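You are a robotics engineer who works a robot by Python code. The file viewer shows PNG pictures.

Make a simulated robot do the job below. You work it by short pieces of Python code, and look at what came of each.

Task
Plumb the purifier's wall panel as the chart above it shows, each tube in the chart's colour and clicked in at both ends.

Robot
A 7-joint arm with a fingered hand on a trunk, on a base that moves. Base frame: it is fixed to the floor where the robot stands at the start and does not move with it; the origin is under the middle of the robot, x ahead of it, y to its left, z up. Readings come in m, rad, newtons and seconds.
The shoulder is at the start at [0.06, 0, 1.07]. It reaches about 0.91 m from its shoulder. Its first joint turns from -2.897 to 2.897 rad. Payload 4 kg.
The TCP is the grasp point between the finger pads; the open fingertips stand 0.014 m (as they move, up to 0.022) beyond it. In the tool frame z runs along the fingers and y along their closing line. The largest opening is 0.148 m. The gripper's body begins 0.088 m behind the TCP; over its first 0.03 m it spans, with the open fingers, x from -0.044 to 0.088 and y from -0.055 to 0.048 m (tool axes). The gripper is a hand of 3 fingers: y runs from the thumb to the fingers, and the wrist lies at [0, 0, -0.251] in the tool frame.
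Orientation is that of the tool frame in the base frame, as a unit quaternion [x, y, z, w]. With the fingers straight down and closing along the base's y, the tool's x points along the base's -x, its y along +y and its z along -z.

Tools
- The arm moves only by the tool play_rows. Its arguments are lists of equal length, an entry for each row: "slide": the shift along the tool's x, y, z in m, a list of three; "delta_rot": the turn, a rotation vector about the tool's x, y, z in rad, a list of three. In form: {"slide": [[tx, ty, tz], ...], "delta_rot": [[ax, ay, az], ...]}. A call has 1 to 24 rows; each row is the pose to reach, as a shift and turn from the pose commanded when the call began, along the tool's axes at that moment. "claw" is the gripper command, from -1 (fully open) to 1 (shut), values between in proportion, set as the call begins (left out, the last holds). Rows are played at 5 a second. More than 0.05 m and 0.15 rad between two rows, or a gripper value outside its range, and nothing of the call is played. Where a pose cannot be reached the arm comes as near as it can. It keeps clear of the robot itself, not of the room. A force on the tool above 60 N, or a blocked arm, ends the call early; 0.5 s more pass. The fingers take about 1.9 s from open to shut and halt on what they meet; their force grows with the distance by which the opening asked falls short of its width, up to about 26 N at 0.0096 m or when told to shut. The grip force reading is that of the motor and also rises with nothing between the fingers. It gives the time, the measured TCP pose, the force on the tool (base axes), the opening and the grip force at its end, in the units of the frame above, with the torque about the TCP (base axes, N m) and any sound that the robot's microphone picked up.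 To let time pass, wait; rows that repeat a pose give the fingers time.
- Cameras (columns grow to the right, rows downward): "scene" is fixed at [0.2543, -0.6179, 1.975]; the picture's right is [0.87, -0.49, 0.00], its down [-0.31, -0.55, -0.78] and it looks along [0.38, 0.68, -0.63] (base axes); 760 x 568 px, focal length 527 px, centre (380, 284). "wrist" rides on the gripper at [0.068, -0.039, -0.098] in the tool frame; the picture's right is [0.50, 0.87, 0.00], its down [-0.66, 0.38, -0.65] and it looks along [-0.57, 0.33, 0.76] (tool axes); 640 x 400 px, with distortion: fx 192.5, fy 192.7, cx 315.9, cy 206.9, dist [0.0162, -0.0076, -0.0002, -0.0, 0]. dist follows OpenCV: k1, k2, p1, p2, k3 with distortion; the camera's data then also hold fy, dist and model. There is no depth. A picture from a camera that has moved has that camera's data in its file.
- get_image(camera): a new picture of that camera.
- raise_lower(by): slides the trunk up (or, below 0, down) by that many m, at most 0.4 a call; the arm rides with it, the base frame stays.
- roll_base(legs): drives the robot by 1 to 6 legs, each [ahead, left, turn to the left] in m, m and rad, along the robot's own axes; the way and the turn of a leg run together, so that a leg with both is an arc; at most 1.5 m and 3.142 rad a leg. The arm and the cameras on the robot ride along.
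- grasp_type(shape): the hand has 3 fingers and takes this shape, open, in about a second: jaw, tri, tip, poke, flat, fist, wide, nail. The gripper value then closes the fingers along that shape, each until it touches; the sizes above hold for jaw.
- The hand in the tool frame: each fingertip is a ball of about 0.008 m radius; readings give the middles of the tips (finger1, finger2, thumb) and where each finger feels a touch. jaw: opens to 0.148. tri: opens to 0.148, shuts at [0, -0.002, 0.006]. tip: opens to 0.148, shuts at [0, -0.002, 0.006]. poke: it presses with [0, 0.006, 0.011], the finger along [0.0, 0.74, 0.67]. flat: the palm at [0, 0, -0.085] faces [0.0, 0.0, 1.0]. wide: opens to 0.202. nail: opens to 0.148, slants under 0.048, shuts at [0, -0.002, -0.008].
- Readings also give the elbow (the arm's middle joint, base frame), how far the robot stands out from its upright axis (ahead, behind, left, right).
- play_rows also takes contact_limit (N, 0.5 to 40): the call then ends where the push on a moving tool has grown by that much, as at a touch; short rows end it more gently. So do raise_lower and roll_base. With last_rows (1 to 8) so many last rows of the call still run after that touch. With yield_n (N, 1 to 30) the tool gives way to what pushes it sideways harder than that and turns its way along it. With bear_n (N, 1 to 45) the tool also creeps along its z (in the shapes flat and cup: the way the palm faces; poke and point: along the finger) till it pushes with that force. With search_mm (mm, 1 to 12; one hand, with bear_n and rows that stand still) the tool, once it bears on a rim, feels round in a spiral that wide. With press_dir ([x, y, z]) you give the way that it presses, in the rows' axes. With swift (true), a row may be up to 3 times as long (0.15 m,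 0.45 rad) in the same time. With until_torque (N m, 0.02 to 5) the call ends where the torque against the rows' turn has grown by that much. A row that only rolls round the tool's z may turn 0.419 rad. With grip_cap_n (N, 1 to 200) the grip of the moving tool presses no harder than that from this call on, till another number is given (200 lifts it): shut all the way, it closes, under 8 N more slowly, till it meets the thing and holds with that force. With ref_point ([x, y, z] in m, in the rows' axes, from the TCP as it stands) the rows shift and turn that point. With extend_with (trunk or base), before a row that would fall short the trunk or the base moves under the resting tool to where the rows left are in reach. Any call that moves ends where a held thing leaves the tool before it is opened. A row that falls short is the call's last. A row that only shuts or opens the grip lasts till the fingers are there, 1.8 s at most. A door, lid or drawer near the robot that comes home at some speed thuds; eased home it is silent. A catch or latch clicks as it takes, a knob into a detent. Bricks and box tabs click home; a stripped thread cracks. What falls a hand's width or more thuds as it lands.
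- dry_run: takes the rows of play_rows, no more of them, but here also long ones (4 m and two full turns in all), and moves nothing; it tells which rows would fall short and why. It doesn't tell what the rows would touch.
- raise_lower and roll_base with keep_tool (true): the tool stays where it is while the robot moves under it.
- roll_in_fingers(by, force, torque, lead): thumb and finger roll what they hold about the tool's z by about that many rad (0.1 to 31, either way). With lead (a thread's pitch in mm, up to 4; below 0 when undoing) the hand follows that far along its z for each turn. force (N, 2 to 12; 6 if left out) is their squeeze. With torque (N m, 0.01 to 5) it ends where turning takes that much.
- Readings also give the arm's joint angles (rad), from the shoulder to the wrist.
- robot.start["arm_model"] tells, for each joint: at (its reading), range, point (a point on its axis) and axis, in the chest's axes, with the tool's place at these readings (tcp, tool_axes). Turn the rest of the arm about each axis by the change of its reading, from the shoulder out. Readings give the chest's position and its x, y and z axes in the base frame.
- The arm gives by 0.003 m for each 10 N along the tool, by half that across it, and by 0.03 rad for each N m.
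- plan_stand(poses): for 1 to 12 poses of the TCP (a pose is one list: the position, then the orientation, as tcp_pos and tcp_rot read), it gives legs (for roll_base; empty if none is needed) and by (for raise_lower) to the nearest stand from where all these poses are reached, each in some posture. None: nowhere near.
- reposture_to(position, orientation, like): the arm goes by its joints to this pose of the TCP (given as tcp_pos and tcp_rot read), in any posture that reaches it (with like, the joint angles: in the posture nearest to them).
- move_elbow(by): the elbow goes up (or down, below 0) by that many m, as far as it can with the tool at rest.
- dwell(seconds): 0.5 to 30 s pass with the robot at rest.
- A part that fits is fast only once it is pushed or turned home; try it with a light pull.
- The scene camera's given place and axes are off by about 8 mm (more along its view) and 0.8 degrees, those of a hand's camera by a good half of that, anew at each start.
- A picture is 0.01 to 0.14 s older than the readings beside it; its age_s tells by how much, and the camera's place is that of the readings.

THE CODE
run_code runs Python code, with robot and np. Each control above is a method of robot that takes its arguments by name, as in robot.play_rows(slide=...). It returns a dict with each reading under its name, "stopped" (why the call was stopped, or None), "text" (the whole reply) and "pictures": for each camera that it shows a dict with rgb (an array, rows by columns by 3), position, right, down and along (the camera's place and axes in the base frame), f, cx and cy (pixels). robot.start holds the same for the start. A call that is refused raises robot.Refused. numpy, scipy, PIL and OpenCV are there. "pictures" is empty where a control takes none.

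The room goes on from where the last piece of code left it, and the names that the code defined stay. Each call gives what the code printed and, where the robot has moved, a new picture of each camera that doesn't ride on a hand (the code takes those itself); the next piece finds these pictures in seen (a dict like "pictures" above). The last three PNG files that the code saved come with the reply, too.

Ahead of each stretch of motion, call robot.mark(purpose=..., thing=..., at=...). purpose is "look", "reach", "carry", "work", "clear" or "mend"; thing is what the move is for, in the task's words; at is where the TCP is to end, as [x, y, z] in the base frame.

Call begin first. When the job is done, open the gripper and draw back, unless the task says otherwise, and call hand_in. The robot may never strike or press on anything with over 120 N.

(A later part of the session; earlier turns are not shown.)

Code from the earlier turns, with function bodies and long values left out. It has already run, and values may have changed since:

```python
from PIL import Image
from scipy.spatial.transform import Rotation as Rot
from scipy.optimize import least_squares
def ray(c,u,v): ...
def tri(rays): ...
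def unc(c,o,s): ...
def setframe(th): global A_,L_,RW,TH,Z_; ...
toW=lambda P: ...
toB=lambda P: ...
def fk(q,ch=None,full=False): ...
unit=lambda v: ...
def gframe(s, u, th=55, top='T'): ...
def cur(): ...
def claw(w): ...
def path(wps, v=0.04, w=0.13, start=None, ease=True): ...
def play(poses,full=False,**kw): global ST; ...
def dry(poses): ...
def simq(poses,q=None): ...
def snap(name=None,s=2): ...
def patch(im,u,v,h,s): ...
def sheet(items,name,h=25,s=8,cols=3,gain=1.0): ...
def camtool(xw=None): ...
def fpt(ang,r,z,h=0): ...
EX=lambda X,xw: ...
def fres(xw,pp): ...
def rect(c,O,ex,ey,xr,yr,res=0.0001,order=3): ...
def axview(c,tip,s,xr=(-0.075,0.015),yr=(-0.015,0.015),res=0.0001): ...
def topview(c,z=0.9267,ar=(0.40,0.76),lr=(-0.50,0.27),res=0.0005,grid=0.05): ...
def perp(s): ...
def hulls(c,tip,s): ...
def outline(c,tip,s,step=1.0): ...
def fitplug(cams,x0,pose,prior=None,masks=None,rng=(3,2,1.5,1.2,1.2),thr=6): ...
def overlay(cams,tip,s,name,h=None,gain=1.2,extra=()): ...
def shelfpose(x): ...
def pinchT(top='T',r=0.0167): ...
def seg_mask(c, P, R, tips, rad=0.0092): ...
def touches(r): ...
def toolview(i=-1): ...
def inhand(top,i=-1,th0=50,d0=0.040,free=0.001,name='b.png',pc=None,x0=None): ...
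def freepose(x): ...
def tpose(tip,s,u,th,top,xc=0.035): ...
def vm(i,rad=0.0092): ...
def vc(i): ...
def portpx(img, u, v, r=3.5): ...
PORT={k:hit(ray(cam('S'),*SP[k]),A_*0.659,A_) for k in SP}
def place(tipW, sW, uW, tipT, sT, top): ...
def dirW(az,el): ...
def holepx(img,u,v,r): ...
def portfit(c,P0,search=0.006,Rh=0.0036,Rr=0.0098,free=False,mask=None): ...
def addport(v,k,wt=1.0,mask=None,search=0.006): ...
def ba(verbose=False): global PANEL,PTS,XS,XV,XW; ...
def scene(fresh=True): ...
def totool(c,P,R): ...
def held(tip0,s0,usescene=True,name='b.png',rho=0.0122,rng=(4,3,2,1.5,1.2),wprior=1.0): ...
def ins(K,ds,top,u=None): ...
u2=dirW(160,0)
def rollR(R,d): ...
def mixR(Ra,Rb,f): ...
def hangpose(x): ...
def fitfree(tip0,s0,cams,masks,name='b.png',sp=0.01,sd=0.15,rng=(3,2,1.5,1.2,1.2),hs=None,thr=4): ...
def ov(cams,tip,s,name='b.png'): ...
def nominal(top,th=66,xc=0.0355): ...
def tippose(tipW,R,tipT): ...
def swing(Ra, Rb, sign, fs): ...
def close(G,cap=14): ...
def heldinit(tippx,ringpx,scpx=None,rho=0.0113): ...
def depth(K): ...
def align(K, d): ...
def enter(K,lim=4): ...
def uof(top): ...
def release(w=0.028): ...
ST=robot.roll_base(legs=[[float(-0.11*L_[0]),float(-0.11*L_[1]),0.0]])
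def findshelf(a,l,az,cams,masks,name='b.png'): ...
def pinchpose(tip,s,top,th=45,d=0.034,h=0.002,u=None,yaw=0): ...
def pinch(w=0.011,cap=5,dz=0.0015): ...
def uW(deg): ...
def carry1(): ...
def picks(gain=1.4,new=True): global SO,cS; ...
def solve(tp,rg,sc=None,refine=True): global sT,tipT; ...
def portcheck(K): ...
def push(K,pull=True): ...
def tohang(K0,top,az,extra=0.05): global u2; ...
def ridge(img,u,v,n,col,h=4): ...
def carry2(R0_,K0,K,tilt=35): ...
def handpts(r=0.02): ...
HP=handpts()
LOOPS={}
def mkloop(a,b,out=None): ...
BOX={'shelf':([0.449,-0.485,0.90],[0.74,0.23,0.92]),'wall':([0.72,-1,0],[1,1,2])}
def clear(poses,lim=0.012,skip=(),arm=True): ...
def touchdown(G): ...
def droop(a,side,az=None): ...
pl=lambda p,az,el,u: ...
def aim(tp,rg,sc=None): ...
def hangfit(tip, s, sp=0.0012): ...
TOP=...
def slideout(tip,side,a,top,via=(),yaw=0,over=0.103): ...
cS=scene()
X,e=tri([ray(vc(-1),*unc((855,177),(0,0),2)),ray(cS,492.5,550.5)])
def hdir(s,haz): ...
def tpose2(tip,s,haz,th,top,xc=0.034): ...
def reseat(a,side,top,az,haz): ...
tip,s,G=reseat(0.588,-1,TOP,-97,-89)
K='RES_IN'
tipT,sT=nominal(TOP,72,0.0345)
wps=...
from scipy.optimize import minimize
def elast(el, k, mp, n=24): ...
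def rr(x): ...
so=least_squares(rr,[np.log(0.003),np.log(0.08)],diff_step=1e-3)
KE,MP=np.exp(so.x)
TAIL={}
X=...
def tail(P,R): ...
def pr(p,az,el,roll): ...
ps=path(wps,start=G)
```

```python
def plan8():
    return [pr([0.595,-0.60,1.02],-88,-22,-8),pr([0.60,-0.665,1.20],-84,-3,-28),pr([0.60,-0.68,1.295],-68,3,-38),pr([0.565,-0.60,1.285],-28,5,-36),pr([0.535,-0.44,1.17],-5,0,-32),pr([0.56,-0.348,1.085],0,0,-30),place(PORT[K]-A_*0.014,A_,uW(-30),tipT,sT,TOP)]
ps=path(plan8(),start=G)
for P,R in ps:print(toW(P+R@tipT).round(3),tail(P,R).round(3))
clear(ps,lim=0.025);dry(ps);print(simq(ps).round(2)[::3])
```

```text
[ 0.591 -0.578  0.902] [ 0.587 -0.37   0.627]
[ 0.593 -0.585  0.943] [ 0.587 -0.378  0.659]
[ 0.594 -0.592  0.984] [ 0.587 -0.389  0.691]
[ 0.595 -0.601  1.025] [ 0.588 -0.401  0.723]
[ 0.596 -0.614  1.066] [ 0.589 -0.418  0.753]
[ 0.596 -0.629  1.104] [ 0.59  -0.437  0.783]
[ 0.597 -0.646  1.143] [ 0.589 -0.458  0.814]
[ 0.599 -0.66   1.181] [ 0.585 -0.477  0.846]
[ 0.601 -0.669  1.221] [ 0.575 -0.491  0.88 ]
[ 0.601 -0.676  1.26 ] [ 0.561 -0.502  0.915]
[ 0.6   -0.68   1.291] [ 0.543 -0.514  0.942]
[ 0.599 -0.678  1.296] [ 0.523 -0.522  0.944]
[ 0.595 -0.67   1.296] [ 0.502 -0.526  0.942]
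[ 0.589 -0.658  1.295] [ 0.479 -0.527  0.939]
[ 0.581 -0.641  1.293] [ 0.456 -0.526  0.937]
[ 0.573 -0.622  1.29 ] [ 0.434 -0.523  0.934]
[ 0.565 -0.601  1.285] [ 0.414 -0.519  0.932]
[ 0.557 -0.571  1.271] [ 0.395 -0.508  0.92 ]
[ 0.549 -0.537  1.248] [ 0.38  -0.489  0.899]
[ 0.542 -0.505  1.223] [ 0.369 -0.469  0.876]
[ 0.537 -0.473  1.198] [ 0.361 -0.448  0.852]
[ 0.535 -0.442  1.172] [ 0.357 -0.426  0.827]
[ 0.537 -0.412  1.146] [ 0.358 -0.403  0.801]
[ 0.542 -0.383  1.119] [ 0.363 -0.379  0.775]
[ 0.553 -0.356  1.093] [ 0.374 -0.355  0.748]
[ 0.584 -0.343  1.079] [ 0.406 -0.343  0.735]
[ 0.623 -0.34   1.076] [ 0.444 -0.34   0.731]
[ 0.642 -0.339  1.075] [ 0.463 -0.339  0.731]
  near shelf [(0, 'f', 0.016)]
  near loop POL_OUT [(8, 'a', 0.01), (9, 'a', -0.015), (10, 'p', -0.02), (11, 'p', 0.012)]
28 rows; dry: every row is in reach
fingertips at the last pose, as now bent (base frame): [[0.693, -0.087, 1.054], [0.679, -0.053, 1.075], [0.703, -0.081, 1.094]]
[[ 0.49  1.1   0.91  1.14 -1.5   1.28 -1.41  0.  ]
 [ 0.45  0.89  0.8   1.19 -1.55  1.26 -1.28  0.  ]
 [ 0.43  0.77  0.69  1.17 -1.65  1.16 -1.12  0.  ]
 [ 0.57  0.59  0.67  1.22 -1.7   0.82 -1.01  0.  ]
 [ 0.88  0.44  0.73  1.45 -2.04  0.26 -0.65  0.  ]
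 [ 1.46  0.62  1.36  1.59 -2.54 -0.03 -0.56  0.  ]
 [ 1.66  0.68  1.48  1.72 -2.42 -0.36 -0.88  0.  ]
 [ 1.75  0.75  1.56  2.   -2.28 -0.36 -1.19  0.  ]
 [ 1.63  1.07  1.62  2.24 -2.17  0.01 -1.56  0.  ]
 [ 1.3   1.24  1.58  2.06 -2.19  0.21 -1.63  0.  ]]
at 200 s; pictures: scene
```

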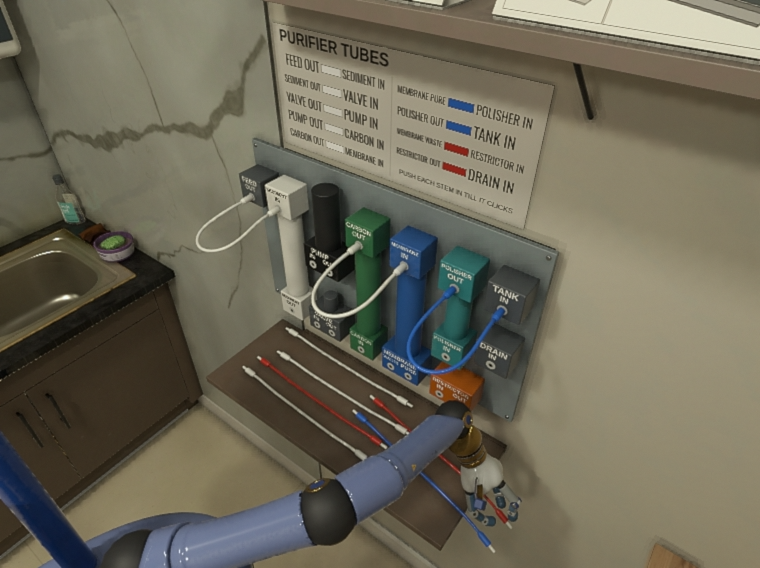

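```python
def plan8():
    return [pr([0.595,-0.61,1.02],-88,-20,-10),pr([0.60,-0.70,1.19],-80,2,-32),pr([0.595,-0.725,1.295],-60,10,-40),pr([0.555,-0.62,1.28],-24,8,-36),pr([0.535,-0.44,1.165],-5,0,-32),pr([0.56,-0.348,1.085],0,0,-30),place(PORT[K]-A_*0.014,A_,uW(-30),tipT,sT,TOP)]
ps=path(plan8(),start=G)
for P,R in ps:print(toW(P+R@tipT).round(3),tail(P,R).round(3))
clear(ps,lim=0.035);dry(ps);print(simq(ps).round(2)[::3])
```

```text
[ 0.591 -0.579  0.902] [ 0.587 -0.371  0.627]
[ 0.593 -0.588  0.944] [ 0.587 -0.382  0.658]
[ 0.594 -0.599  0.984] [ 0.588 -0.397  0.688]
[ 0.595 -0.612  1.025] [ 0.588 -0.413  0.718]
[ 0.596 -0.629  1.064] [ 0.586 -0.436  0.746]
[ 0.596 -0.651  1.1  ] [ 0.584 -0.462  0.773]
[ 0.597 -0.673  1.136] [ 0.58  -0.49   0.799]
[ 0.599 -0.693  1.172] [ 0.574 -0.516  0.827]
[ 0.601 -0.706  1.209] [ 0.564 -0.536  0.858]
[ 0.6   -0.717  1.248] [ 0.549 -0.554  0.892]
[ 0.598 -0.724  1.282] [ 0.531 -0.571  0.922]
[ 0.595 -0.725  1.295] [ 0.511 -0.582  0.932]
[ 0.59  -0.716  1.295] [ 0.49  -0.587  0.931]
[ 0.582 -0.699  1.293] [ 0.466 -0.584  0.929]
[ 0.572 -0.676  1.29 ] [ 0.442 -0.576  0.926]
[ 0.562 -0.648  1.286] [ 0.419 -0.564  0.924]
[ 0.554 -0.617  1.279] [ 0.4   -0.55   0.921]
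[ 0.548 -0.579  1.263] [ 0.384 -0.528  0.908]
[ 0.543 -0.544  1.241] [ 0.374 -0.504  0.89 ]
[ 0.539 -0.51   1.218] [ 0.366 -0.479  0.869]
[ 0.536 -0.478  1.193] [ 0.36  -0.454  0.847]
[ 0.535 -0.445  1.169] [ 0.357 -0.429  0.824]
[ 0.537 -0.414  1.144] [ 0.358 -0.403  0.8  ]
[ 0.542 -0.384  1.118] [ 0.363 -0.379  0.774]
[ 0.553 -0.356  1.093] [ 0.374 -0.355  0.748]
[ 0.584 -0.343  1.079] [ 0.405 -0.343  0.735]
[ 0.623 -0.34   1.076] [ 0.444 -0.34   0.731]
[ 0.642 -0.339  1.075] [ 0.463 -0.339  0.731]
  near shelf [(0, 'f', 0.016)]
  near RES [(0, 'p', 0.026), (27, 'f', 0.033)]
  near POL_OUT [(1, 'p', 0.033), (2, 'p', 0.032)]
28 rows; dry: every row is in reach
fingertips at the last pose, as now bent (base frame): [[0.693, -0.087, 1.054], [0.679, -0.053, 1.075], [0.703, -0.081, 1.094]]
[[ 0.49  1.09  0.9   1.15 -1.51  1.27 -1.4   0.  ]
 [ 0.45  0.89  0.78  1.21 -1.59  1.23 -1.22  0.  ]
 [ 0.49  0.76  0.65  1.25 -1.78  1.04 -0.97  0.  ]
 [ 0.64  0.62  0.61  1.3  -2.02  0.63 -0.7   0.  ]
 [ 1.09  0.64  0.98  1.38 -2.66  0.23 -0.3   0.  ]
 [ 1.49  0.83  1.45  1.52 -2.75 -0.1  -0.58  0.  ]
 [ 1.65  0.78  1.5   1.7  -2.54 -0.39 -0.85  0.  ]
 [ 1.75  0.79  1.57  2.   -2.35 -0.33 -1.13  0.  ]
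 [ 1.63  1.07  1.62  2.24 -2.25  0.01 -1.48  0.  ]
 [ 1.3   1.22  1.57  2.06 -2.24  0.2  -1.57  0.  ]]
at 200 s; pictures: scene
```

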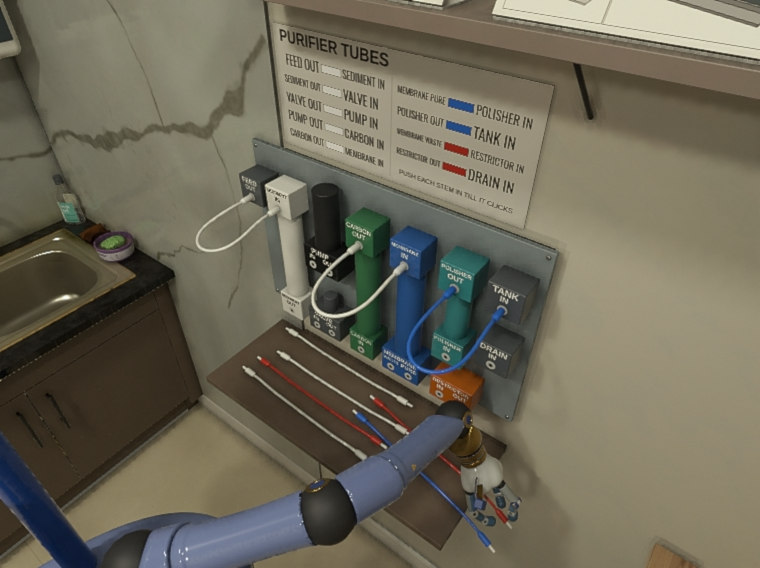

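```python
robot.mark(purpose='reach',thing='red tube collar',at=G[0].tolist())
ok=close(G);print(ok)
if ok:
    wps=plan8();robot.mark(purpose='carry',thing='red tube to RESTRICTOR IN',at=wps[-1][0].tolist())
    r=play(path(wps));snap('a.png');picks(new=False)
else: snap('a.png')
```

```text
t 201.2 stopped None | W [ 0.5882 -0.5451  0.9076] F(W) [-0.4  0.7  0. ] M [-0.02  0.03  0.  ] w 0.0115 gf 9.4 q [0.503, 1.138, 0.932, 1.127, -1.513, 1.283, -1.429]
    mean force : [0.3, 0.3, 0.03]
    touch : [[0.0054, 0.0045, 0.0051], [-0.0065, 0.0042, 0.0037], [0.0017, -0.0067, 0.0073]]
    joints allow a turn about the tool's z of : [4.363, -1.571]
tips [[0.0112, 0.0067, 0.0046], [-0.0116, 0.0059, 0.0045], [0.0005, -0.0114, 0.0054]]
sides [0.0228 0.0211 0.021 ]
False
at 201 s; pictures: scene, a.png
```

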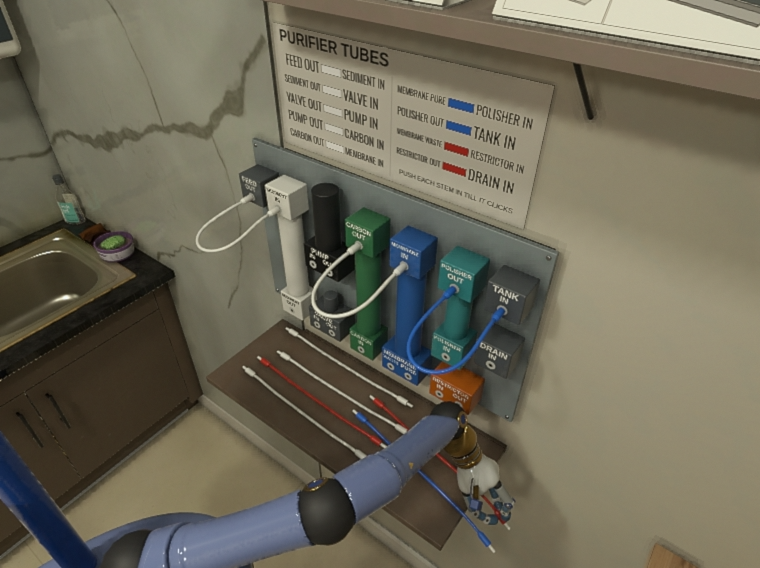

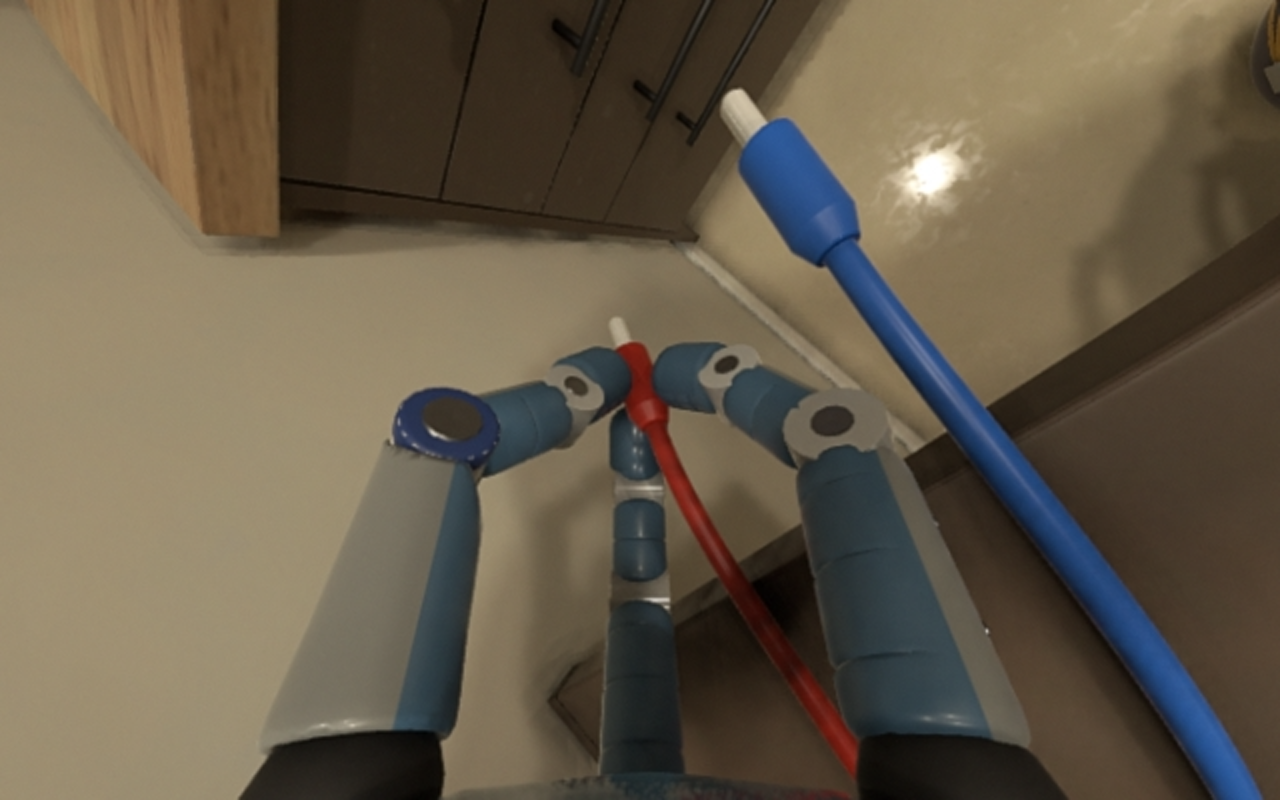

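```python
wps=plan8();robot.mark(purpose='carry',thing='red tube to RESTRICTOR IN',at=wps[-1][0].tolist())
r=play(path(wps));snap('a.png');picks(new=False)
```

```text
t 204.5 stopped None | W [ 0.5551 -0.6721  1.2862] F(W) [-0.  -0.3 -0.3] M [ 0.01 -0.04  0.  ] w 0.0116 gf 9.8 q [1.283, 0.763, 1.269, 1.429, -2.601, 0.168, -0.586]
    touch : [[0.0068, 0.0039, 0.0042], [-0.0047, 0.0037, 0.0041], [0.0005, -0.0053, 0.006]]
    joints allow a turn about the tool's z of : [5.236, -2.618]
t 208.0 stopped None | W [ 0.6027 -0.3403  1.0795] F(W) [-0.3  0.5 -0.6] M [ 0.01 -0.01  0.02] w 0.0112 gf 9.5 q [1.302, 1.164, 1.536, 2.059, -2.447, 0.147, -1.335]
    touch : [[0.0067, 0.005, 0.0047], [-0.0048, 0.0051, 0.0054], [0.0011, -0.0047, 0.0063]]
    joints allow a turn about the tool's z of : [5.411, -2.094]
at 210 s; pictures: scene, a.png, p.png
```

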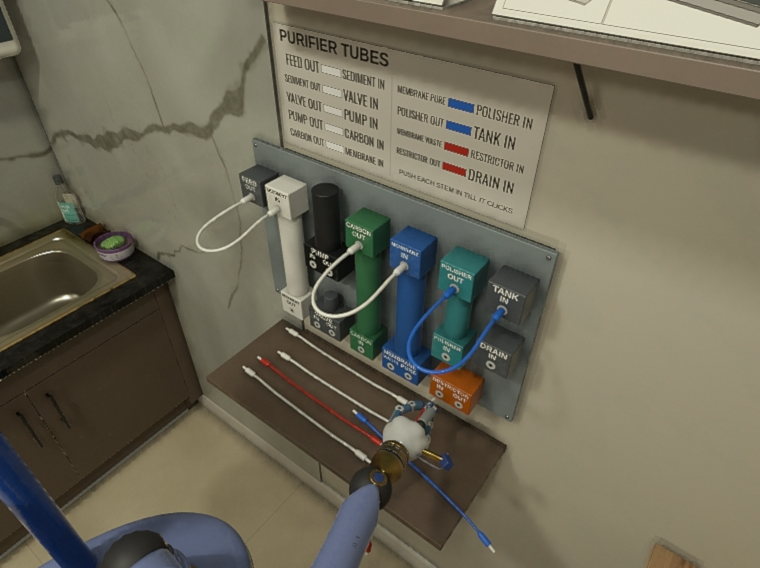

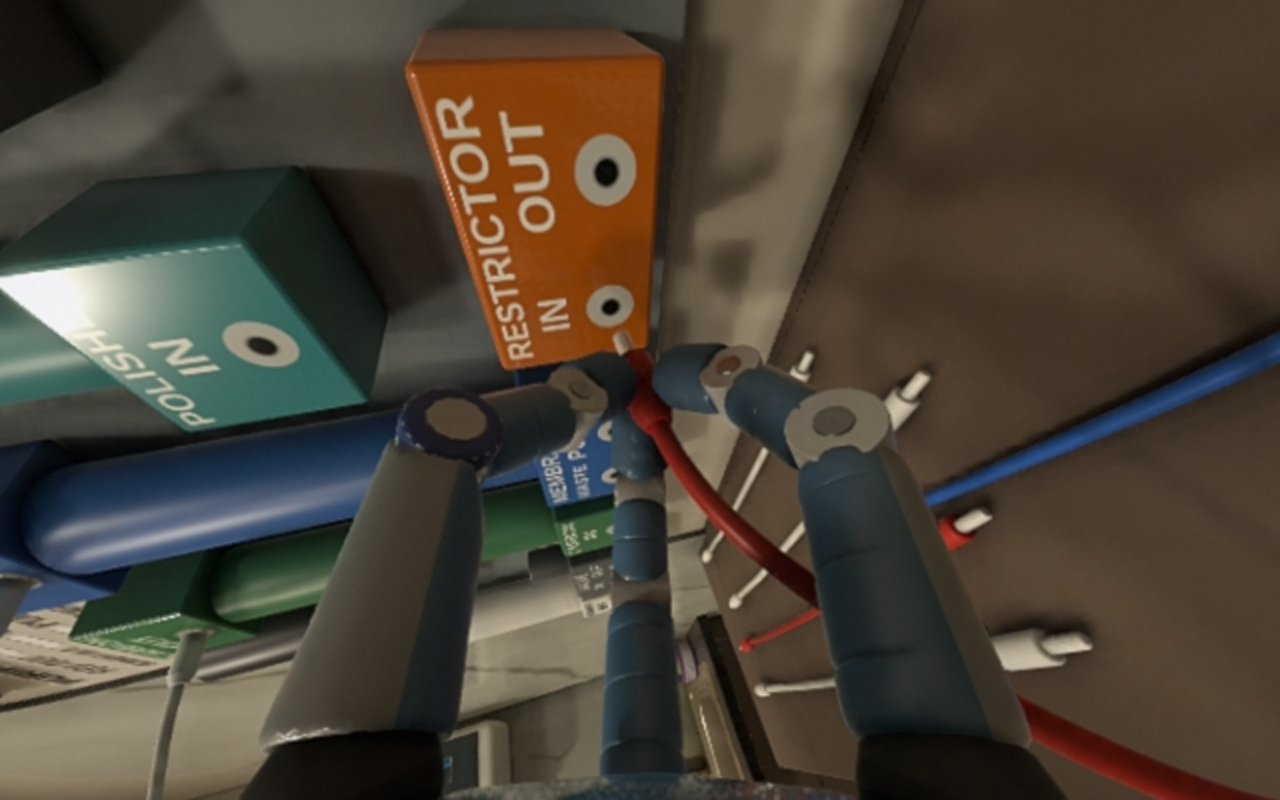

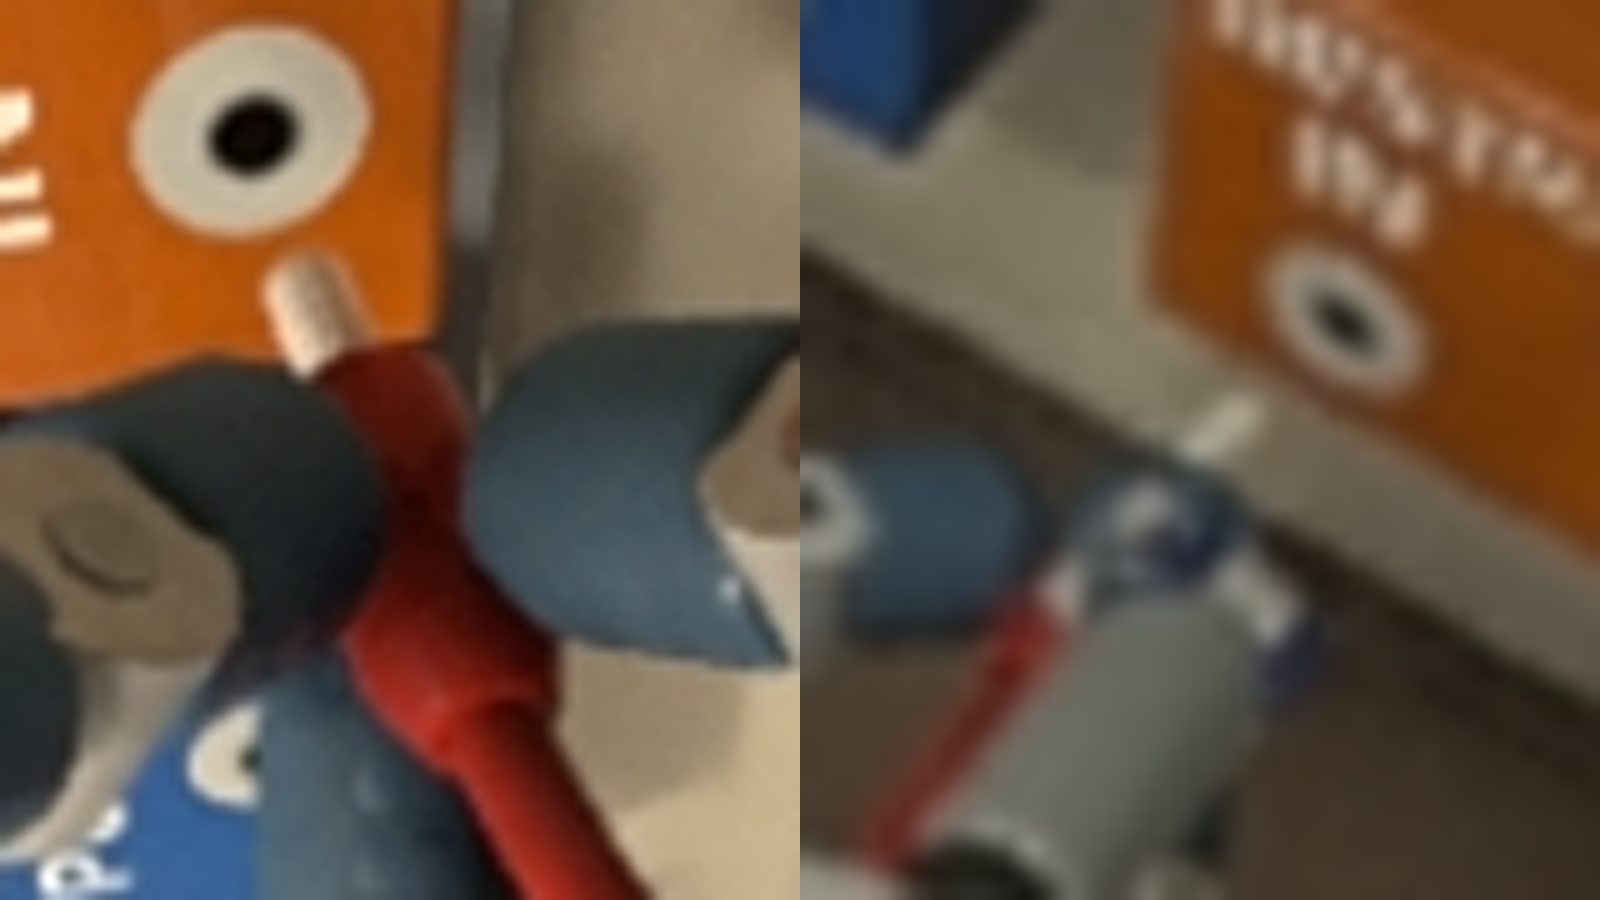

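```python
solve((302,285),(490,742),(1245,412));e=portcheck(K);print(tipT,sT)
```

```text
[-0.5 -0.   0.5  0.4 -0.3  0.3 -0.7  0.1  0.5  0.6]
init [ 0.0004 -0.0083  0.0366] [-0.0095 -0.3074  0.9515]
fit n [70] rms 0.39 sd [0.0002 0.0001 0.0003 0.0057 0.0061]
tipT [ 0.0009 -0.0081  0.037 ] sT [-0.0077 -0.3108  0.9504] theta 71.9 d [0.0109 0.0119 0.0124] ax [-0.0349 -0.0332 -0.0307]
  tip W [ 0.6404 -0.3391  1.0761] dir W [0.9999 0.0097 0.0115]
off [-0.016   0.0003  0.0009] dir [0.9999 0.0114 0.0104]
port seen off map [ 0.     -0.0017  0.001 ] 0.04
[ 0.0007 -0.0082  0.0368] [-0.0086 -0.3091  0.951 ]
at 210 s; pictures: c.png, b.png
```

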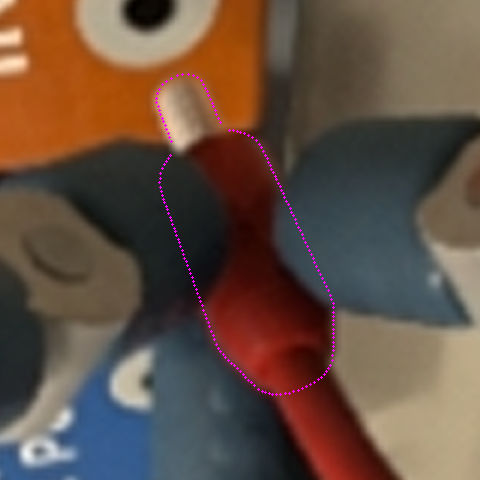

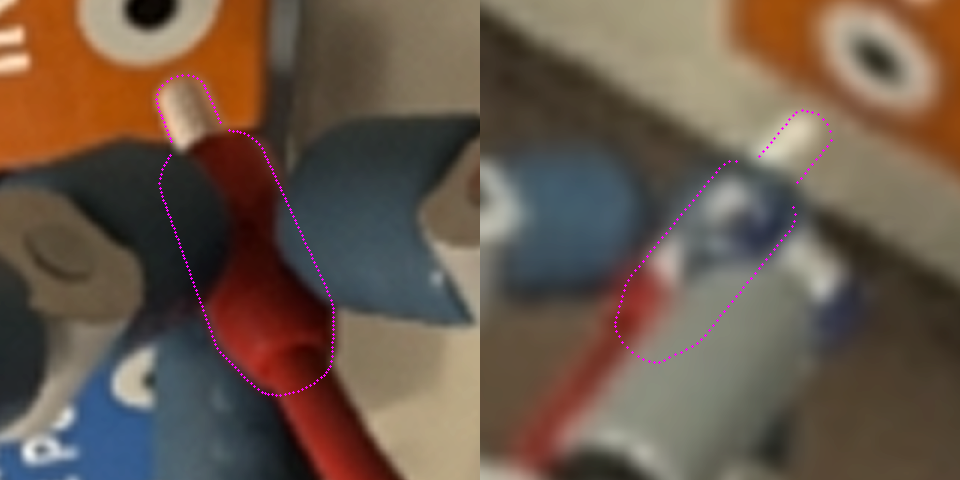

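```python
PORT[K]=PORT[K]+toB(e)*0.6
r=enter(K)
if depth(K)[0]>0.003 and not r['stopped']:
    sn=push(K)
snap('a.png')
```

```text
t 211.3 stopped None | W [ 0.6236 -0.3402  1.0788] F(W) [-1.7 -0.5  0.5] M [ 0.02 -0.08 -0.01] w 0.0111 gf 9.7 q [1.239, 1.143, 1.51, 2.002, -2.426, 0.152, -1.328]
    touch : [[0.0055, 0.0049, 0.004], [-0.0051, 0.0057, 0.0046], [0.0005, -0.0051, 0.0068]]
    joints allow a turn about the tool's z of : [5.411, -2.094]
depth [ 0.0049  0.0012 -0.0008]
t 212.8 stopped None | W [ 0.637  -0.3425  1.079 ] F(W) [-12.6   0.8   0.8] M [-0.01 -0.02 -0.01] w 0.0114 gf 13.9 q [1.189, 1.136, 1.484, 1.95, -2.416, 0.138, -1.33]
    touch : [[0.0067, 0.0066, 0.0037], [-0.0052, 0.0059, 0.0048], [-0.0002, -0.0043, 0.0056]]
    joints allow a turn about the tool's z of : [5.411, -2.094]
    heard : snap
depth [ 0.0182 -0.0011 -0.0005]
SNAP
t 213.6 stopped None | W [ 0.6338 -0.3411  1.0782] F(W) [ 7.9 -0.8 -0.3] M [ 0.   -0.08 -0.04] w 0.011 gf 14.1 q [1.206, 1.145, 1.497, 1.97, -2.424, 0.15, -1.332]
    touch : [[0.0072, 0.0044, 0.0041], [-0.0052, 0.0051, 0.0048], [0.0006, -0.0055, 0.0072]]
    joints allow a turn about the tool's z of : [5.411, -2.094]
pull depth [ 0.0151  0.0002 -0.0013]
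at 214 s; pictures: scene, a.png
```

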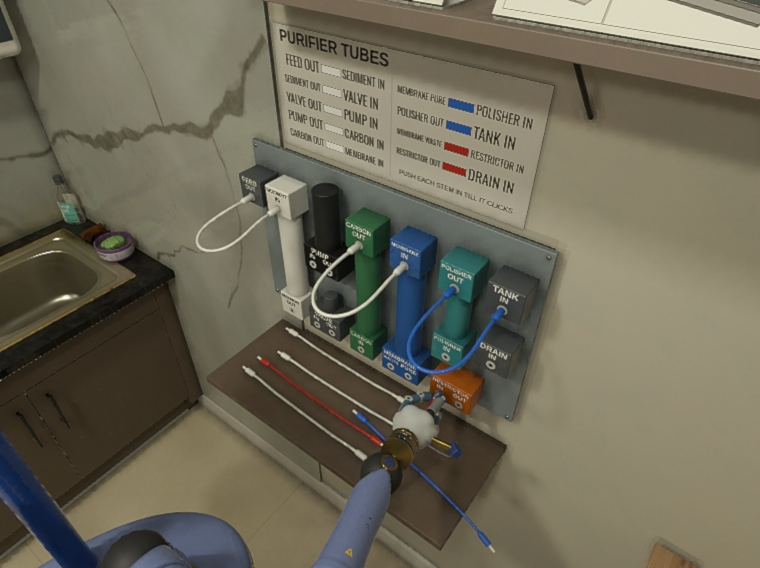

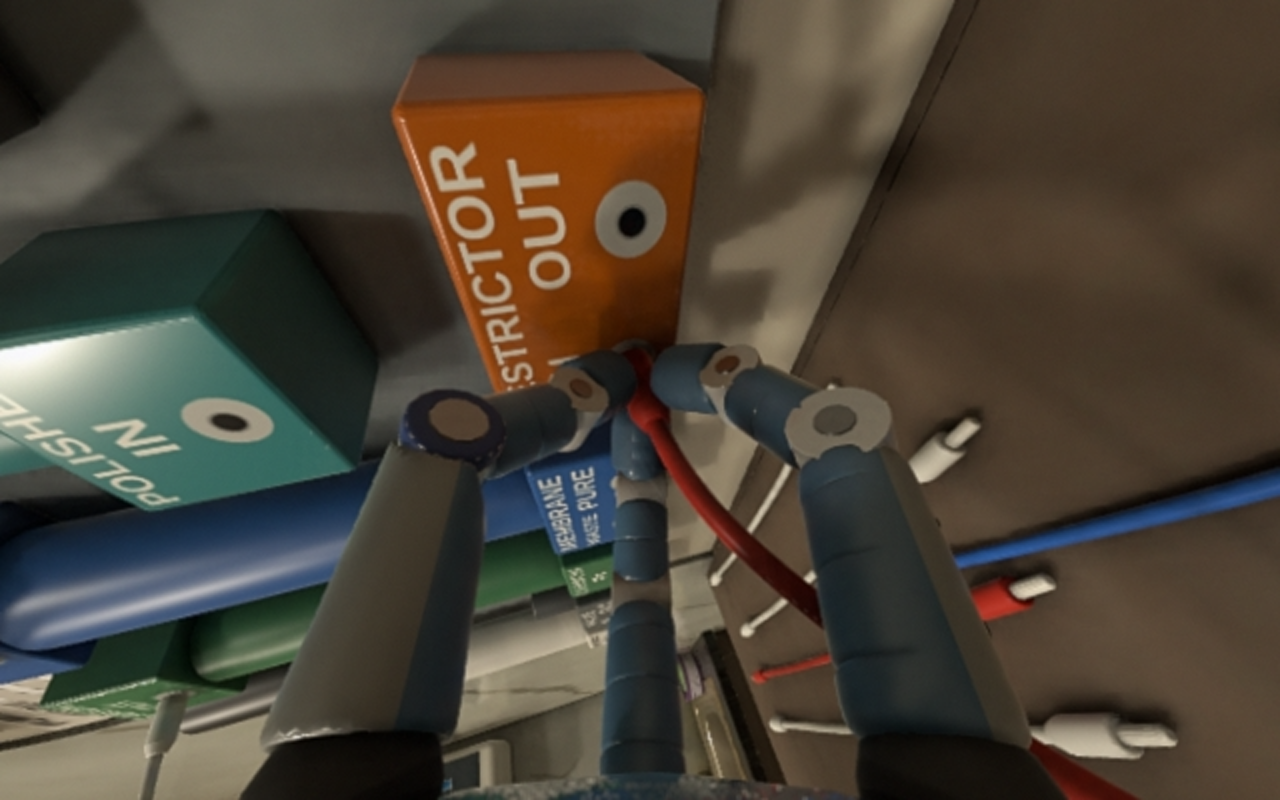

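```python
def drape(zp=1.0754,n=24):
    h=0.348/n;seg=np.r_[0.046,[h]*n,0.046];w=np.r_[[h]*n,MP];hh=np.r_[h/2,[h]*(n-1),h/2]
    def line(th):
        an=np.r_[0,th];X=np.cumsum(np.c_[seg*np.cos(an),seg*np.sin(an)],0);return np.c_[0.6723-X[:,0],zp+X[:,1]],an
    def E(th):
        X,an=line(th);d=np.diff(an);e=0.5*KE*(d*d/hh).sum()+(w*(X[1:,1]+X[:-1,1])/2).sum()
        ac=np.interp(-0.9215,-X[:,1],X[:,0]);return 1e3*(e+200*max(0,ac-0.4455)**2)
    r=minimize(E,np.linspace(0,-1.2,n+1),method='BFGS');X,an=line(r.x);return X,an
X,an=drape();print(X[::2].round(3).tolist(),X[-1],np.degrees(an[-1]))
DR=(X,an)
def todrape(K0,top,az=180,th=58,extra=0.035):
    global u2
    P,R=cur();u=uof(TOP);u2=dirW(az,0);pw=toW(PORT[K0]);X,an=DR
    tip=toB([X[-1,0],pw[1],X[-1,1]]);s=toB([-np.cos(an[-1]),0,np.sin(an[-1])]);G2=tpose(tip,s,u2,th,top,0.034)
    un=unit(u2-s*(s@u2));pre=(G2[0]+un*extra,G2[1])
    wps=[(P+u*0.035-A_*0.03,R),(toB([0.49,pw[1]+toW(u)[1]*0.03,1.085]),mixR(R,pre[1],0.3)),(toB([0.40,pw[1]+toW(u2)[1]*0.03,0.97]),mixR(R,pre[1],0.75)),pre]
    print('turn',np.degrees(Rot.from_matrix(R.T@pre[1]).as_rotvec()).round(0))
    return wps,tip,s,G2
def tubeline(K0):
    X=DR[0];return np.c_[X[:,0],np.full(len(X),toW(PORT[K0])[1]),X[:,1]]
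for az in(180,200,160):
    wps,tip,s,G2=todrape('RES_IN','1',az);ps=path(wps);print(az,toW(G2[0]))
    LOOPS['t']=tubeline('RES_IN')[3:];clear(ps+[G2],lim=0.015);LOOPS.pop('t');Q=simq(ps+[G2]);print(Q[-1].round(2))
```

```text
[[0.626, 1.075], [0.598, 1.071], [0.571, 1.059], [0.548, 1.042], [0.526, 1.023], [0.506, 1.002], [0.487, 0.98], [0.469, 0.957], [0.453, 0.933], [0.438, 0.908], [0.425, 0.882], [0.413, 0.856], [0.402, 0.829]] [0.3844 0.7865] -67.31228920424591
turn [-41.  52.  32.]
180 [ 0.3965 -0.3403  0.8238]
  near RES [(0, 'f', 0.012)]
  near loop t [(14, 'f', 0.009)]
[ 2.43 -0.9   2.01  2.2  -1.76 -0.9  -0.68  0.  ]
turn [-55.  36.  23.]
200 [ 0.3967 -0.3415  0.8237]
  near RES [(0, 'f', 0.012)]
  near loop t [(14, 'f', 0.009)]
[ 0.37  0.57  0.09  2.07 -2.79 -0.56 -0.29  0.  ]
turn [-26.  66.  42.]
160 [ 0.3967 -0.3391  0.8237]
  near RES [(0, 'f', 0.012)]
  near loop t [(15, 'f', 0.009)]
[ 2.51 -0.64  2.33  2.27 -2.07 -0.37 -0.05  0.  ]
at 214 s; pictures: none, as the robot has not moved
```

```python
NR=16;HR=0.348/NR
def rodinit(K0,line2d=None):
    # frames in W axes: columns (tangent, left-ish, top); start at port K0 heading out of the wall
    X,an=line2d or DR;a=np.interp((np.arange(NR)+.5)/NR,(np.arange(24)+.5)/24,an[1:-1])
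    F=lambda t:np.c_[[-np.cos(t),0,np.sin(t)],[0,-1,0],[np.sin(t),0,np.cos(t)]]
    return dict(p0=toW(PORT[K0])-[0.030,0,0],F0=F(0),R=Rot.from_matrix([F(t) for t in a]),Fe=F(an[-1]))
def rodsolve(rod,tipw,Fe):
    R0=rod['R'];pe=tipw-0.046*Fe[:,0];hh=np.r_[HR/2,[HR]*(NR-1),HR/2][:,None];kk=np.sqrt(KE*np.array([0.7,1,1])/hh)
    def geo(x):
        R=R0*Rot.from_rotvec(x.reshape(-1,3));return R,rod['p0']+np.cumsum(R.apply([HR,0,0]),0)
    def res(x):
        R,X=geo(x);Al=Rot.concatenate([Rot.from_matrix(rod['F0']),R,Rot.from_matrix(Fe)])
        w=(Al[:-1].inv()*Al[1:]).as_rotvec();pen=np.minimum(X[:,2]-0.9235,X[:,0]-0.4455)
        pen=np.minimum(0.9235-X[:,2],X[:,0]-0.4455).clip(0)
        return np.r_[(w*kk).ravel(),np.sqrt(2*HR*(X[:,2]+3)),(X[-1]-pe)*60,pen*20]
    so=least_squares(res,np.zeros(3*NR),max_nfev=25);R,X=geo(so.x);rod['R']=R
    Al=Rot.concatenate([Rot.from_matrix(rod['F0']),R,Rot.from_matrix(Fe)]);w=(Al[:-1].inv()*Al[1:]).as_rotvec()/hh
    return np.vstack([rod['p0'],X]),np.linalg.norm(X[-1]-pe)*3600,w
MW=np.array([toW(v) for v in np.eye(3)]).T
def rodsim(K0,poses,R0_,rod=None,every=1):
    rod=rod or rodinit(K0);s0=MW@R0_@sT;Fe=rod['Fe'];ax=np.cross(Fe[:,0],s0)
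    Fe=Rot.from_rotvec(unit(ax+1e-12)*np.arcsin(min(1,np.linalg.norm(ax)))).as_matrix()@Fe;FT=(MW@R0_).T@Fe;out=[]
    for i,(P,R) in enumerate(poses):
        X,f,w=rodsolve(rod,toW(P+R@tipT),MW@R@FT);H=toW(P+HP[:,:3]@R.T)
        d=(np.linalg.norm(H[:,None]-X[None,:-2],axis=2)-HP[:,3:4]-0.003);j=np.unravel_index(d.argmin(),d.shape)
        on=X[X[:,0]>0.446];out.append(X)
        if i%every==0 or i==len(poses)-1:print(i,toW(P+R@tipT).round(3),'hand gap %.3f %s'%(d.min(),'fpc'[int(HP[j[0],4])]),'low over shelf %.3f'%(on[:,2].min()-0.92),'F/w %.2f'%f,'bend %.0f twist %.0f'%(np.linalg.norm(w[:,1:],axis=1).max(),np.degrees(w[:,0].mean()*0.348)),'a min %.3f'%X[:,0].min())
    return out
def carry3(R0_,K0,K,tilt=35,pts=None,fs=(0.22,0.55,0.86)):
    p0_,p1=toW(PORT[K0]),toW(PORT[K]);sg=np.sign(p1[1]-p0_[1])
    F=place(PORT[K]-A_*0.014,A_,uW(sg*tilt),tipT,sT,TOP);Rs=swing(R0_,F[1],sg,fs)
    pts=pts or ([0.385,p0_[1]+sg*0.085,0.87],[0.47,p1[1]+sg*0.06,1.0],[0.585,p1[1]+sg*0.025,p1[2]-0.008])
    return [tippose(toB(p_),R_,tipT) for p_,R_ in zip(pts,Rs)]+[F]
old=(TOP,tipT,sT)
wps,tip,s,G2=todrape('RES_IN','1',180);ps=path(wps)
TOP='1';tipT,sT=nominal('1',72,0.0345)
w2=carry3(G2[1],'RES_IN','MEM_WASTE');p2=path(w2,start=G2)
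Xs=rodsim('RES_IN',p2,G2[1]);clear(p2,arm=False);dry(ps+[G2]+p2)
TOP,tipT,sT=old
```

```text
turn [-41.  52.  32.]
turn [-51. -72. 131.]
0 [ 0.389 -0.331  0.793] hand gap 0.011 p low over shelf 0.034 F/w 0.13 bend 12 twist 1 a min 0.395
1 [ 0.385 -0.313  0.811] hand gap 0.009 p low over shelf 0.069 F/w 0.22 bend 8 twist 2 a min 0.389
2 [ 0.383 -0.295  0.829] hand gap 0.009 p low over shelf 0.084 F/w 0.30 bend 5 twist 2 a min 0.385
3 [ 0.383 -0.278  0.846] hand gap 0.010 p low over shelf 0.109 F/w 0.34 bend 6 twist 1 a min 0.383
4 [ 0.384 -0.261  0.864] hand gap 0.012 p low over shelf 0.119 F/w 0.36 bend 7 twist -1 a min 0.381
5 [ 0.388 -0.244  0.882] hand gap 0.014 p low over shelf 0.126 F/w 0.36 bend 8 twist -4 a min 0.380
6 [ 0.395 -0.225  0.901] hand gap 0.015 p low over shelf 0.133 F/w 0.37 bend 9 twist -9 a min 0.383
7 [ 0.405 -0.205  0.921] hand gap 0.016 p low over shelf 0.138 F/w 0.37 bend 9 twist -16 a min 0.387
8 [ 0.417 -0.186  0.94 ] hand gap 0.017 p low over shelf 0.142 F/w 0.36 bend 10 twist -23 a min 0.393
9 [ 0.432 -0.17   0.959] hand gap 0.018 p low over shelf 0.145 F/w 0.35 bend 10 twist -30 a min 0.399
10 [ 0.447 -0.157  0.976] hand gap 0.019 p low over shelf 0.147 F/w 0.34 bend 10 twist -36 a min 0.406
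11 [ 0.461 -0.15   0.992] hand gap 0.020 p low over shelf 0.148 F/w 0.34 bend 11 twist -41 a min 0.412
12 [ 0.476 -0.149  1.005] hand gap 0.020 p low over shelf 0.108 F/w 0.34 bend 11 twist -44 a min 0.416
13 [ 0.491 -0.152  1.018] hand gap 0.020 p low over shelf 0.118 F/w 0.34 bend 12 twist -47 a min 0.420
14 [ 0.507 -0.156  1.03 ] hand gap 0.019 p low over shelf 0.127 F/w 0.35 bend 13 twist -51 a min 0.426
15 [ 0.524 -0.161  1.041] hand gap 0.018 p low over shelf 0.136 F/w 0.35 bend 13 twist -54 a min 0.430
16 [ 0.542 -0.167  1.051] hand gap 0.017 p low over shelf 0.143 F/w 0.36 bend 14 twist -56 a min 0.436
17 [ 0.56  -0.174  1.06 ] hand gap 0.016 p low over shelf 0.140 F/w 0.37 bend 15 twist -57 a min 0.442
18 [ 0.578 -0.181  1.066] hand gap 0.015 p low over shelf 0.136 F/w 0.37 bend 16 twist -55 a min 0.448
19 [ 0.595 -0.188  1.069] hand gap 0.014 p low over shelf 0.132 F/w 0.38 bend 16 twist -52 a min 0.456
20 [ 0.614 -0.196  1.072] hand gap 0.013 p low over shelf 0.129 F/w 0.38 bend 17 twist -47 a min 0.464
21 [ 0.633 -0.205  1.075] hand gap 0.011 p low over shelf 0.126 F/w 0.38 bend 17 twist -42 a min 0.472
22 [ 0.642 -0.209  1.075] hand gap 0.011 p low over shelf 0.124 F/w 0.38 bend 17 twist -38 a min 0.477
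  all clear
38 rows; dry: would fall short: row 15 (row 15: joint 4 at its end (1 is at the shoulder); short by 0.031 m and 0.262 rad; another posture of the arm reaches the last pose; with extend_with the robot looks for a place from which the rows are in reach)
fingertips at the last pose, as now bent (base frame): [[0.638, 0.051, 1.086], [0.64, 0.032, 1.079], [0.634, 0.047, 1.068]]
at 214 s; pictures: scene
```

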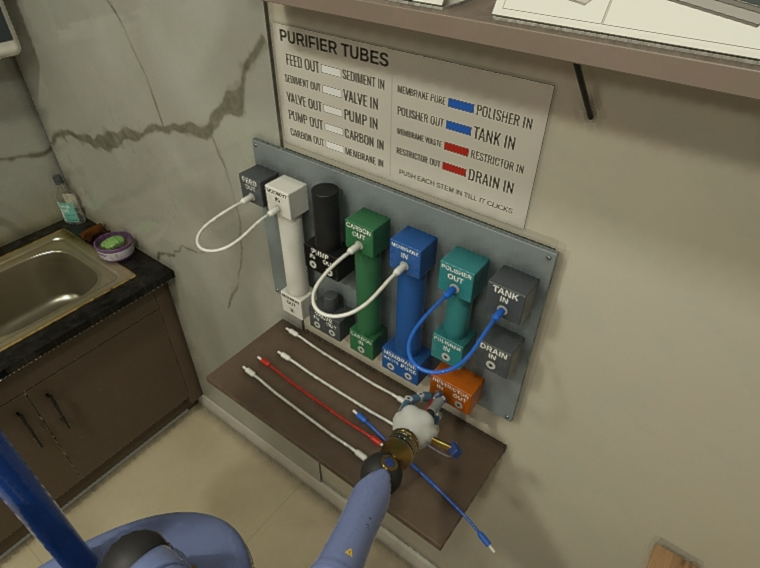

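```python
am=robot.start['arm_model'];print([ (j['range']) for j in am['joints']] if 'joints' in am else am)
print(ST['chest position'],ST['joint angles'])
q=np.array(ST['joint angles']);
for q4 in(2.0,2.2,2.4,2.5,2.6,2.7,2.8):
    q[3]=q4;pts=fk(q,ST['chest position'],True)[2];print(q4,np.linalg.norm(pts[5]-pts[1]).round(3))
SH=fk(q,ST['chest position'],True)[2][1];print(toW(SH))
for i,(P,R) in enumerate(ps+p2):w=P-0.251*R[:,2];print(i,toW(w).round(3),np.linalg.norm(w-SH).round(3))
```

```text
{'at': [0.19408, -0.0562, -0.41207, 2.28254, -0.02862, 0.91089, -2.1588], 'range': [[-2.86234, 2.86234], [-1.46608, 2.05949], [-2.56563, 2.56563], [0.03491, 2.56563], [-2.86234, 2.86234], [-2.00713, 2.00713], [-3.00197, 3.00197]], 'point': [[0.06, 0.0, -0.1617], [0.06, 0.0, 0.0002], [0.0544, 0.0011, 0.101], [0.0714, -0.0172, 0.3381], [0.1575, -0.0758, 0.3035], [0.302, -0.1722, 0.1687], [0.302, -0.1722, 0.0987]], 'axis': [[0.0, 0.0, -1.0], [0.1929, 0.9812, 0.0], [-0.0552, 0.0108, 0.9984], [0.5691, 0.822, 0.0225], [0.6573, -0.4383, -0.6131], [0.5547, 0.832, -0.0001], [-0.0001, 0.0, -1.0]], 'slides': [False, False, False, False, False, False, False], 'tcp': [0.302, -0.1722, -0.082], 'tool_axes': [[-1.0, 0.0, 0.0001], [0.0, 1.0, 0.0], [-0.0001, 0.0, -1.0]]}
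[0.0444, -0.1003, 1.0686] [1.206, 1.145, 1.497, 1.97, -2.424, 0.15, -1.332]
2.0 0.418
2.2 0.365
2.4 0.308
2.5 0.278
2.6 0.247
2.7 0.216
2.8 0.185
[ 0.0568 -0.1332  1.0688]
0 [ 0.385 -0.387  1.16 ] 0.425
1 [ 0.356 -0.395  1.179] 0.412
2 [ 0.323 -0.387  1.193] 0.388
3 [ 0.299 -0.376  1.21 ] 0.371
4 [ 0.285 -0.367  1.225] 0.363
5 [ 0.281 -0.359  1.236] 0.359
6 [ 0.279 -0.351  1.239] 0.354
7 [ 0.281 -0.343  1.232] 0.347
8 [ 0.285 -0.337  1.216] 0.339
9 [ 0.292 -0.335  1.194] 0.334
10 [ 0.299 -0.335  1.167] 0.331
11 [ 0.308 -0.337  1.136] 0.33
12 [ 0.318 -0.339  1.102] 0.334
13 [ 0.324 -0.34   1.085] 0.338
14 [ 0.348 -0.341  1.079] 0.358
15 [ 0.334 -0.341  1.094] 0.347
16 [ 0.321 -0.34   1.107] 0.338
17 [ 0.308 -0.338  1.119] 0.328
18 [ 0.295 -0.335  1.129] 0.318
19 [ 0.284 -0.33   1.138] 0.308
20 [ 0.275 -0.32   1.146] 0.298
21 [ 0.269 -0.308  1.154] 0.288
22 [ 0.265 -0.293  1.161] 0.279
23 [ 0.263 -0.279  1.167] 0.271
24 [ 0.262 -0.266  1.17 ] 0.265
25 [ 0.262 -0.256  1.172] 0.26
26 [ 0.262 -0.25   1.171] 0.257
27 [ 0.263 -0.245  1.169] 0.255
28 [ 0.267 -0.239  1.168] 0.255
29 [ 0.273 -0.232  1.166] 0.257
30 [ 0.282 -0.224  1.163] 0.26
31 [ 0.292 -0.215  1.16 ] 0.265
32 [ 0.304 -0.204  1.156] 0.272
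33 [ 0.318 -0.193  1.151] 0.28
34 [ 0.335 -0.181  1.146] 0.292
35 [ 0.354 -0.17   1.142] 0.308
36 [ 0.364 -0.164  1.14 ] 0.317
at 214 s; pictures: none, as the robot has not moved
```

```python
def wd(ps):
    SH=fk(np.array(ST['joint angles']),ST['chest position'],True)[2][1];d=[np.linalg.norm(P-0.251*R[:,2]-SH) for P,R in ps];print('wrist-shoulder min %.3f max %.3f'%(min(d),max(d)))
old=(TOP,tipT,sT)
TOP='1';tipT,sT=nominal('1',72,0.0345)
PT8=([0.405,-0.265,0.90],[0.51,-0.16,1.035],[0.605,-0.187,1.075])
w2=carry3(G2[1],'RES_IN','MEM_WASTE',pts=PT8);p2=path(w2,start=G2);wd(p2)
Xs=rodsim('RES_IN',p2,G2[1],every=2);clear(p2,arm=False);dry(ps+[G2]+p2)
TOP,tipT,sT=old
```

```text
turn [-51. -72. 131.]
wrist-shoulder min 0.294 max 0.362
0 [ 0.393 -0.332  0.798] hand gap 0.006 p low over shelf 0.042 F/w 0.20 bend 9 twist 1 a min 0.399
2 [ 0.397 -0.301  0.847] hand gap -0.005 p low over shelf 0.124 F/w 0.48 bend 8 twist 3 a min 0.400
4 [ 0.404 -0.27   0.893] hand gap -0.002 p low over shelf 0.151 F/w 0.52 bend 11 twist -3 a min 0.398
6 [ 0.419 -0.236  0.936] hand gap 0.005 p low over shelf 0.156 F/w 0.51 bend 12 twist -19 a min 0.400
8 [ 0.448 -0.197  0.979] hand gap 0.011 p low over shelf 0.156 F/w 0.49 bend 13 twist -43 a min 0.411
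10 [ 0.484 -0.168  1.016] hand gap 0.013 p low over shelf 0.125 F/w 0.45 bend 14 twist -62 a min 0.425
12 [ 0.516 -0.16   1.038] hand gap 0.014 p low over shelf 0.142 F/w 0.42 bend 14 twist -69 a min 0.434
14 [ 0.545 -0.165  1.054] hand gap 0.014 p low over shelf 0.151 F/w 0.42 bend 15 twist -69 a min 0.442
16 [ 0.573 -0.174  1.066] hand gap 0.013 p low over shelf 0.144 F/w 0.41 bend 16 twist -67 a min 0.449
18 [ 0.6   -0.185  1.074] hand gap 0.013 p low over shelf 0.137 F/w 0.40 bend 17 twist -61 a min 0.459
20 [ 0.625 -0.198  1.077] hand gap 0.011 p low over shelf 0.130 F/w 0.39 bend 17 twist -49 a min 0.468
22 [ 0.642 -0.209  1.075] hand gap 0.011 p low over shelf 0.124 F/w 0.38 bend 17 twist -38 a min 0.477
  all clear
38 rows; dry: every row is in reach
fingertips at the last pose, as now bent (base frame): [[0.638, 0.051, 1.086], [0.64, 0.032, 1.079], [0.634, 0.047, 1.068]]
at 214 s; pictures: scene
```

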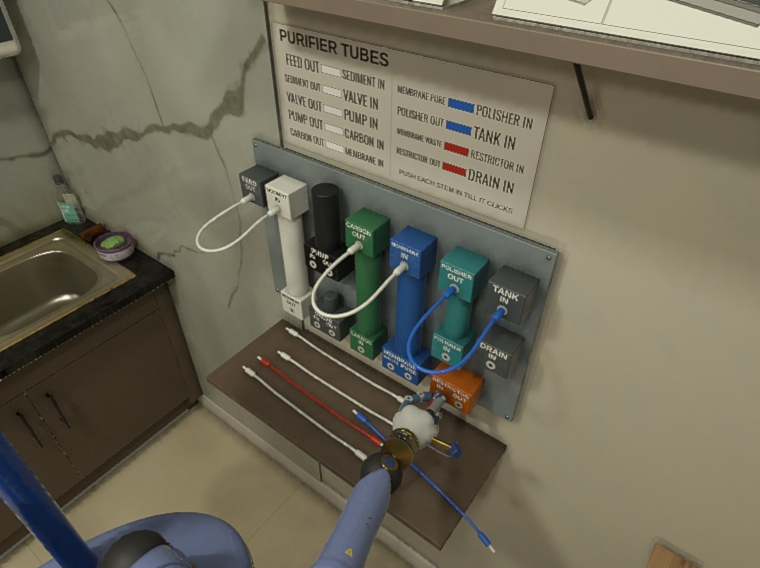

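```python
robot.mark(purpose='clear',thing='red tube in RESTRICTOR IN',at=wps[0][0].tolist())
release(0.027)
wps,tip,s,G2=todrape('RES_IN','1',180)
robot.mark(purpose='reach',thing='free end of the red tube',at=G2[0].tolist())
ps=path(wps);r=play(ps[:3]);
if not r['stopped']:r=play(ps[3:],claw=claw(0.036))
snap('a.png');ov([vc(-1),scene()],tip,s,'b.png')
```

```text
t 216.1 stopped None | W [ 0.6332 -0.3411  1.0785] F(W) [ 0.3 -0.  -0.3] M [-0.01  0.01  0.01] w 0.0267 gf 0.2 q [1.203, 1.14, 1.494, 1.967, -2.419, 0.147, -1.33]
    mean force : [0.68, 0.2, 0.22]
    joints allow a turn about the tool's z of : [5.411, -2.094]
[[0.0188, 0.0115, 0.005], [-0.0186, 0.0107, 0.0061], [0.0006, -0.0208, 0.0059]]
turn [-41.  52.  32.]
t 217.2 stopped None | W [ 0.5507 -0.3592  1.1032] F(W) [-0.4  0.9  1.2] M [0.04 0.04 0.04] w 0.0267 gf 0.1 q [1.499, 0.833, 1.534, 2.117, -2.264, -0.047, -1.229]
    joints allow a turn about the tool's z of : [4.712, -2.269]
t 219.8 stopped None | W [ 0.3654 -0.3398  0.8374] F(W) [ 0.4  0.3 -0.1] M [ 0.03 -0.   -0.03] w 0.0358 gf 0.0 q [2.501, -0.716, 2.086, 2.29, -1.883, -0.749, -0.7]
    joints allow a turn about the tool's z of : [3.665, -2.443]
at 220 s; pictures: scene, a.png, b.png
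```

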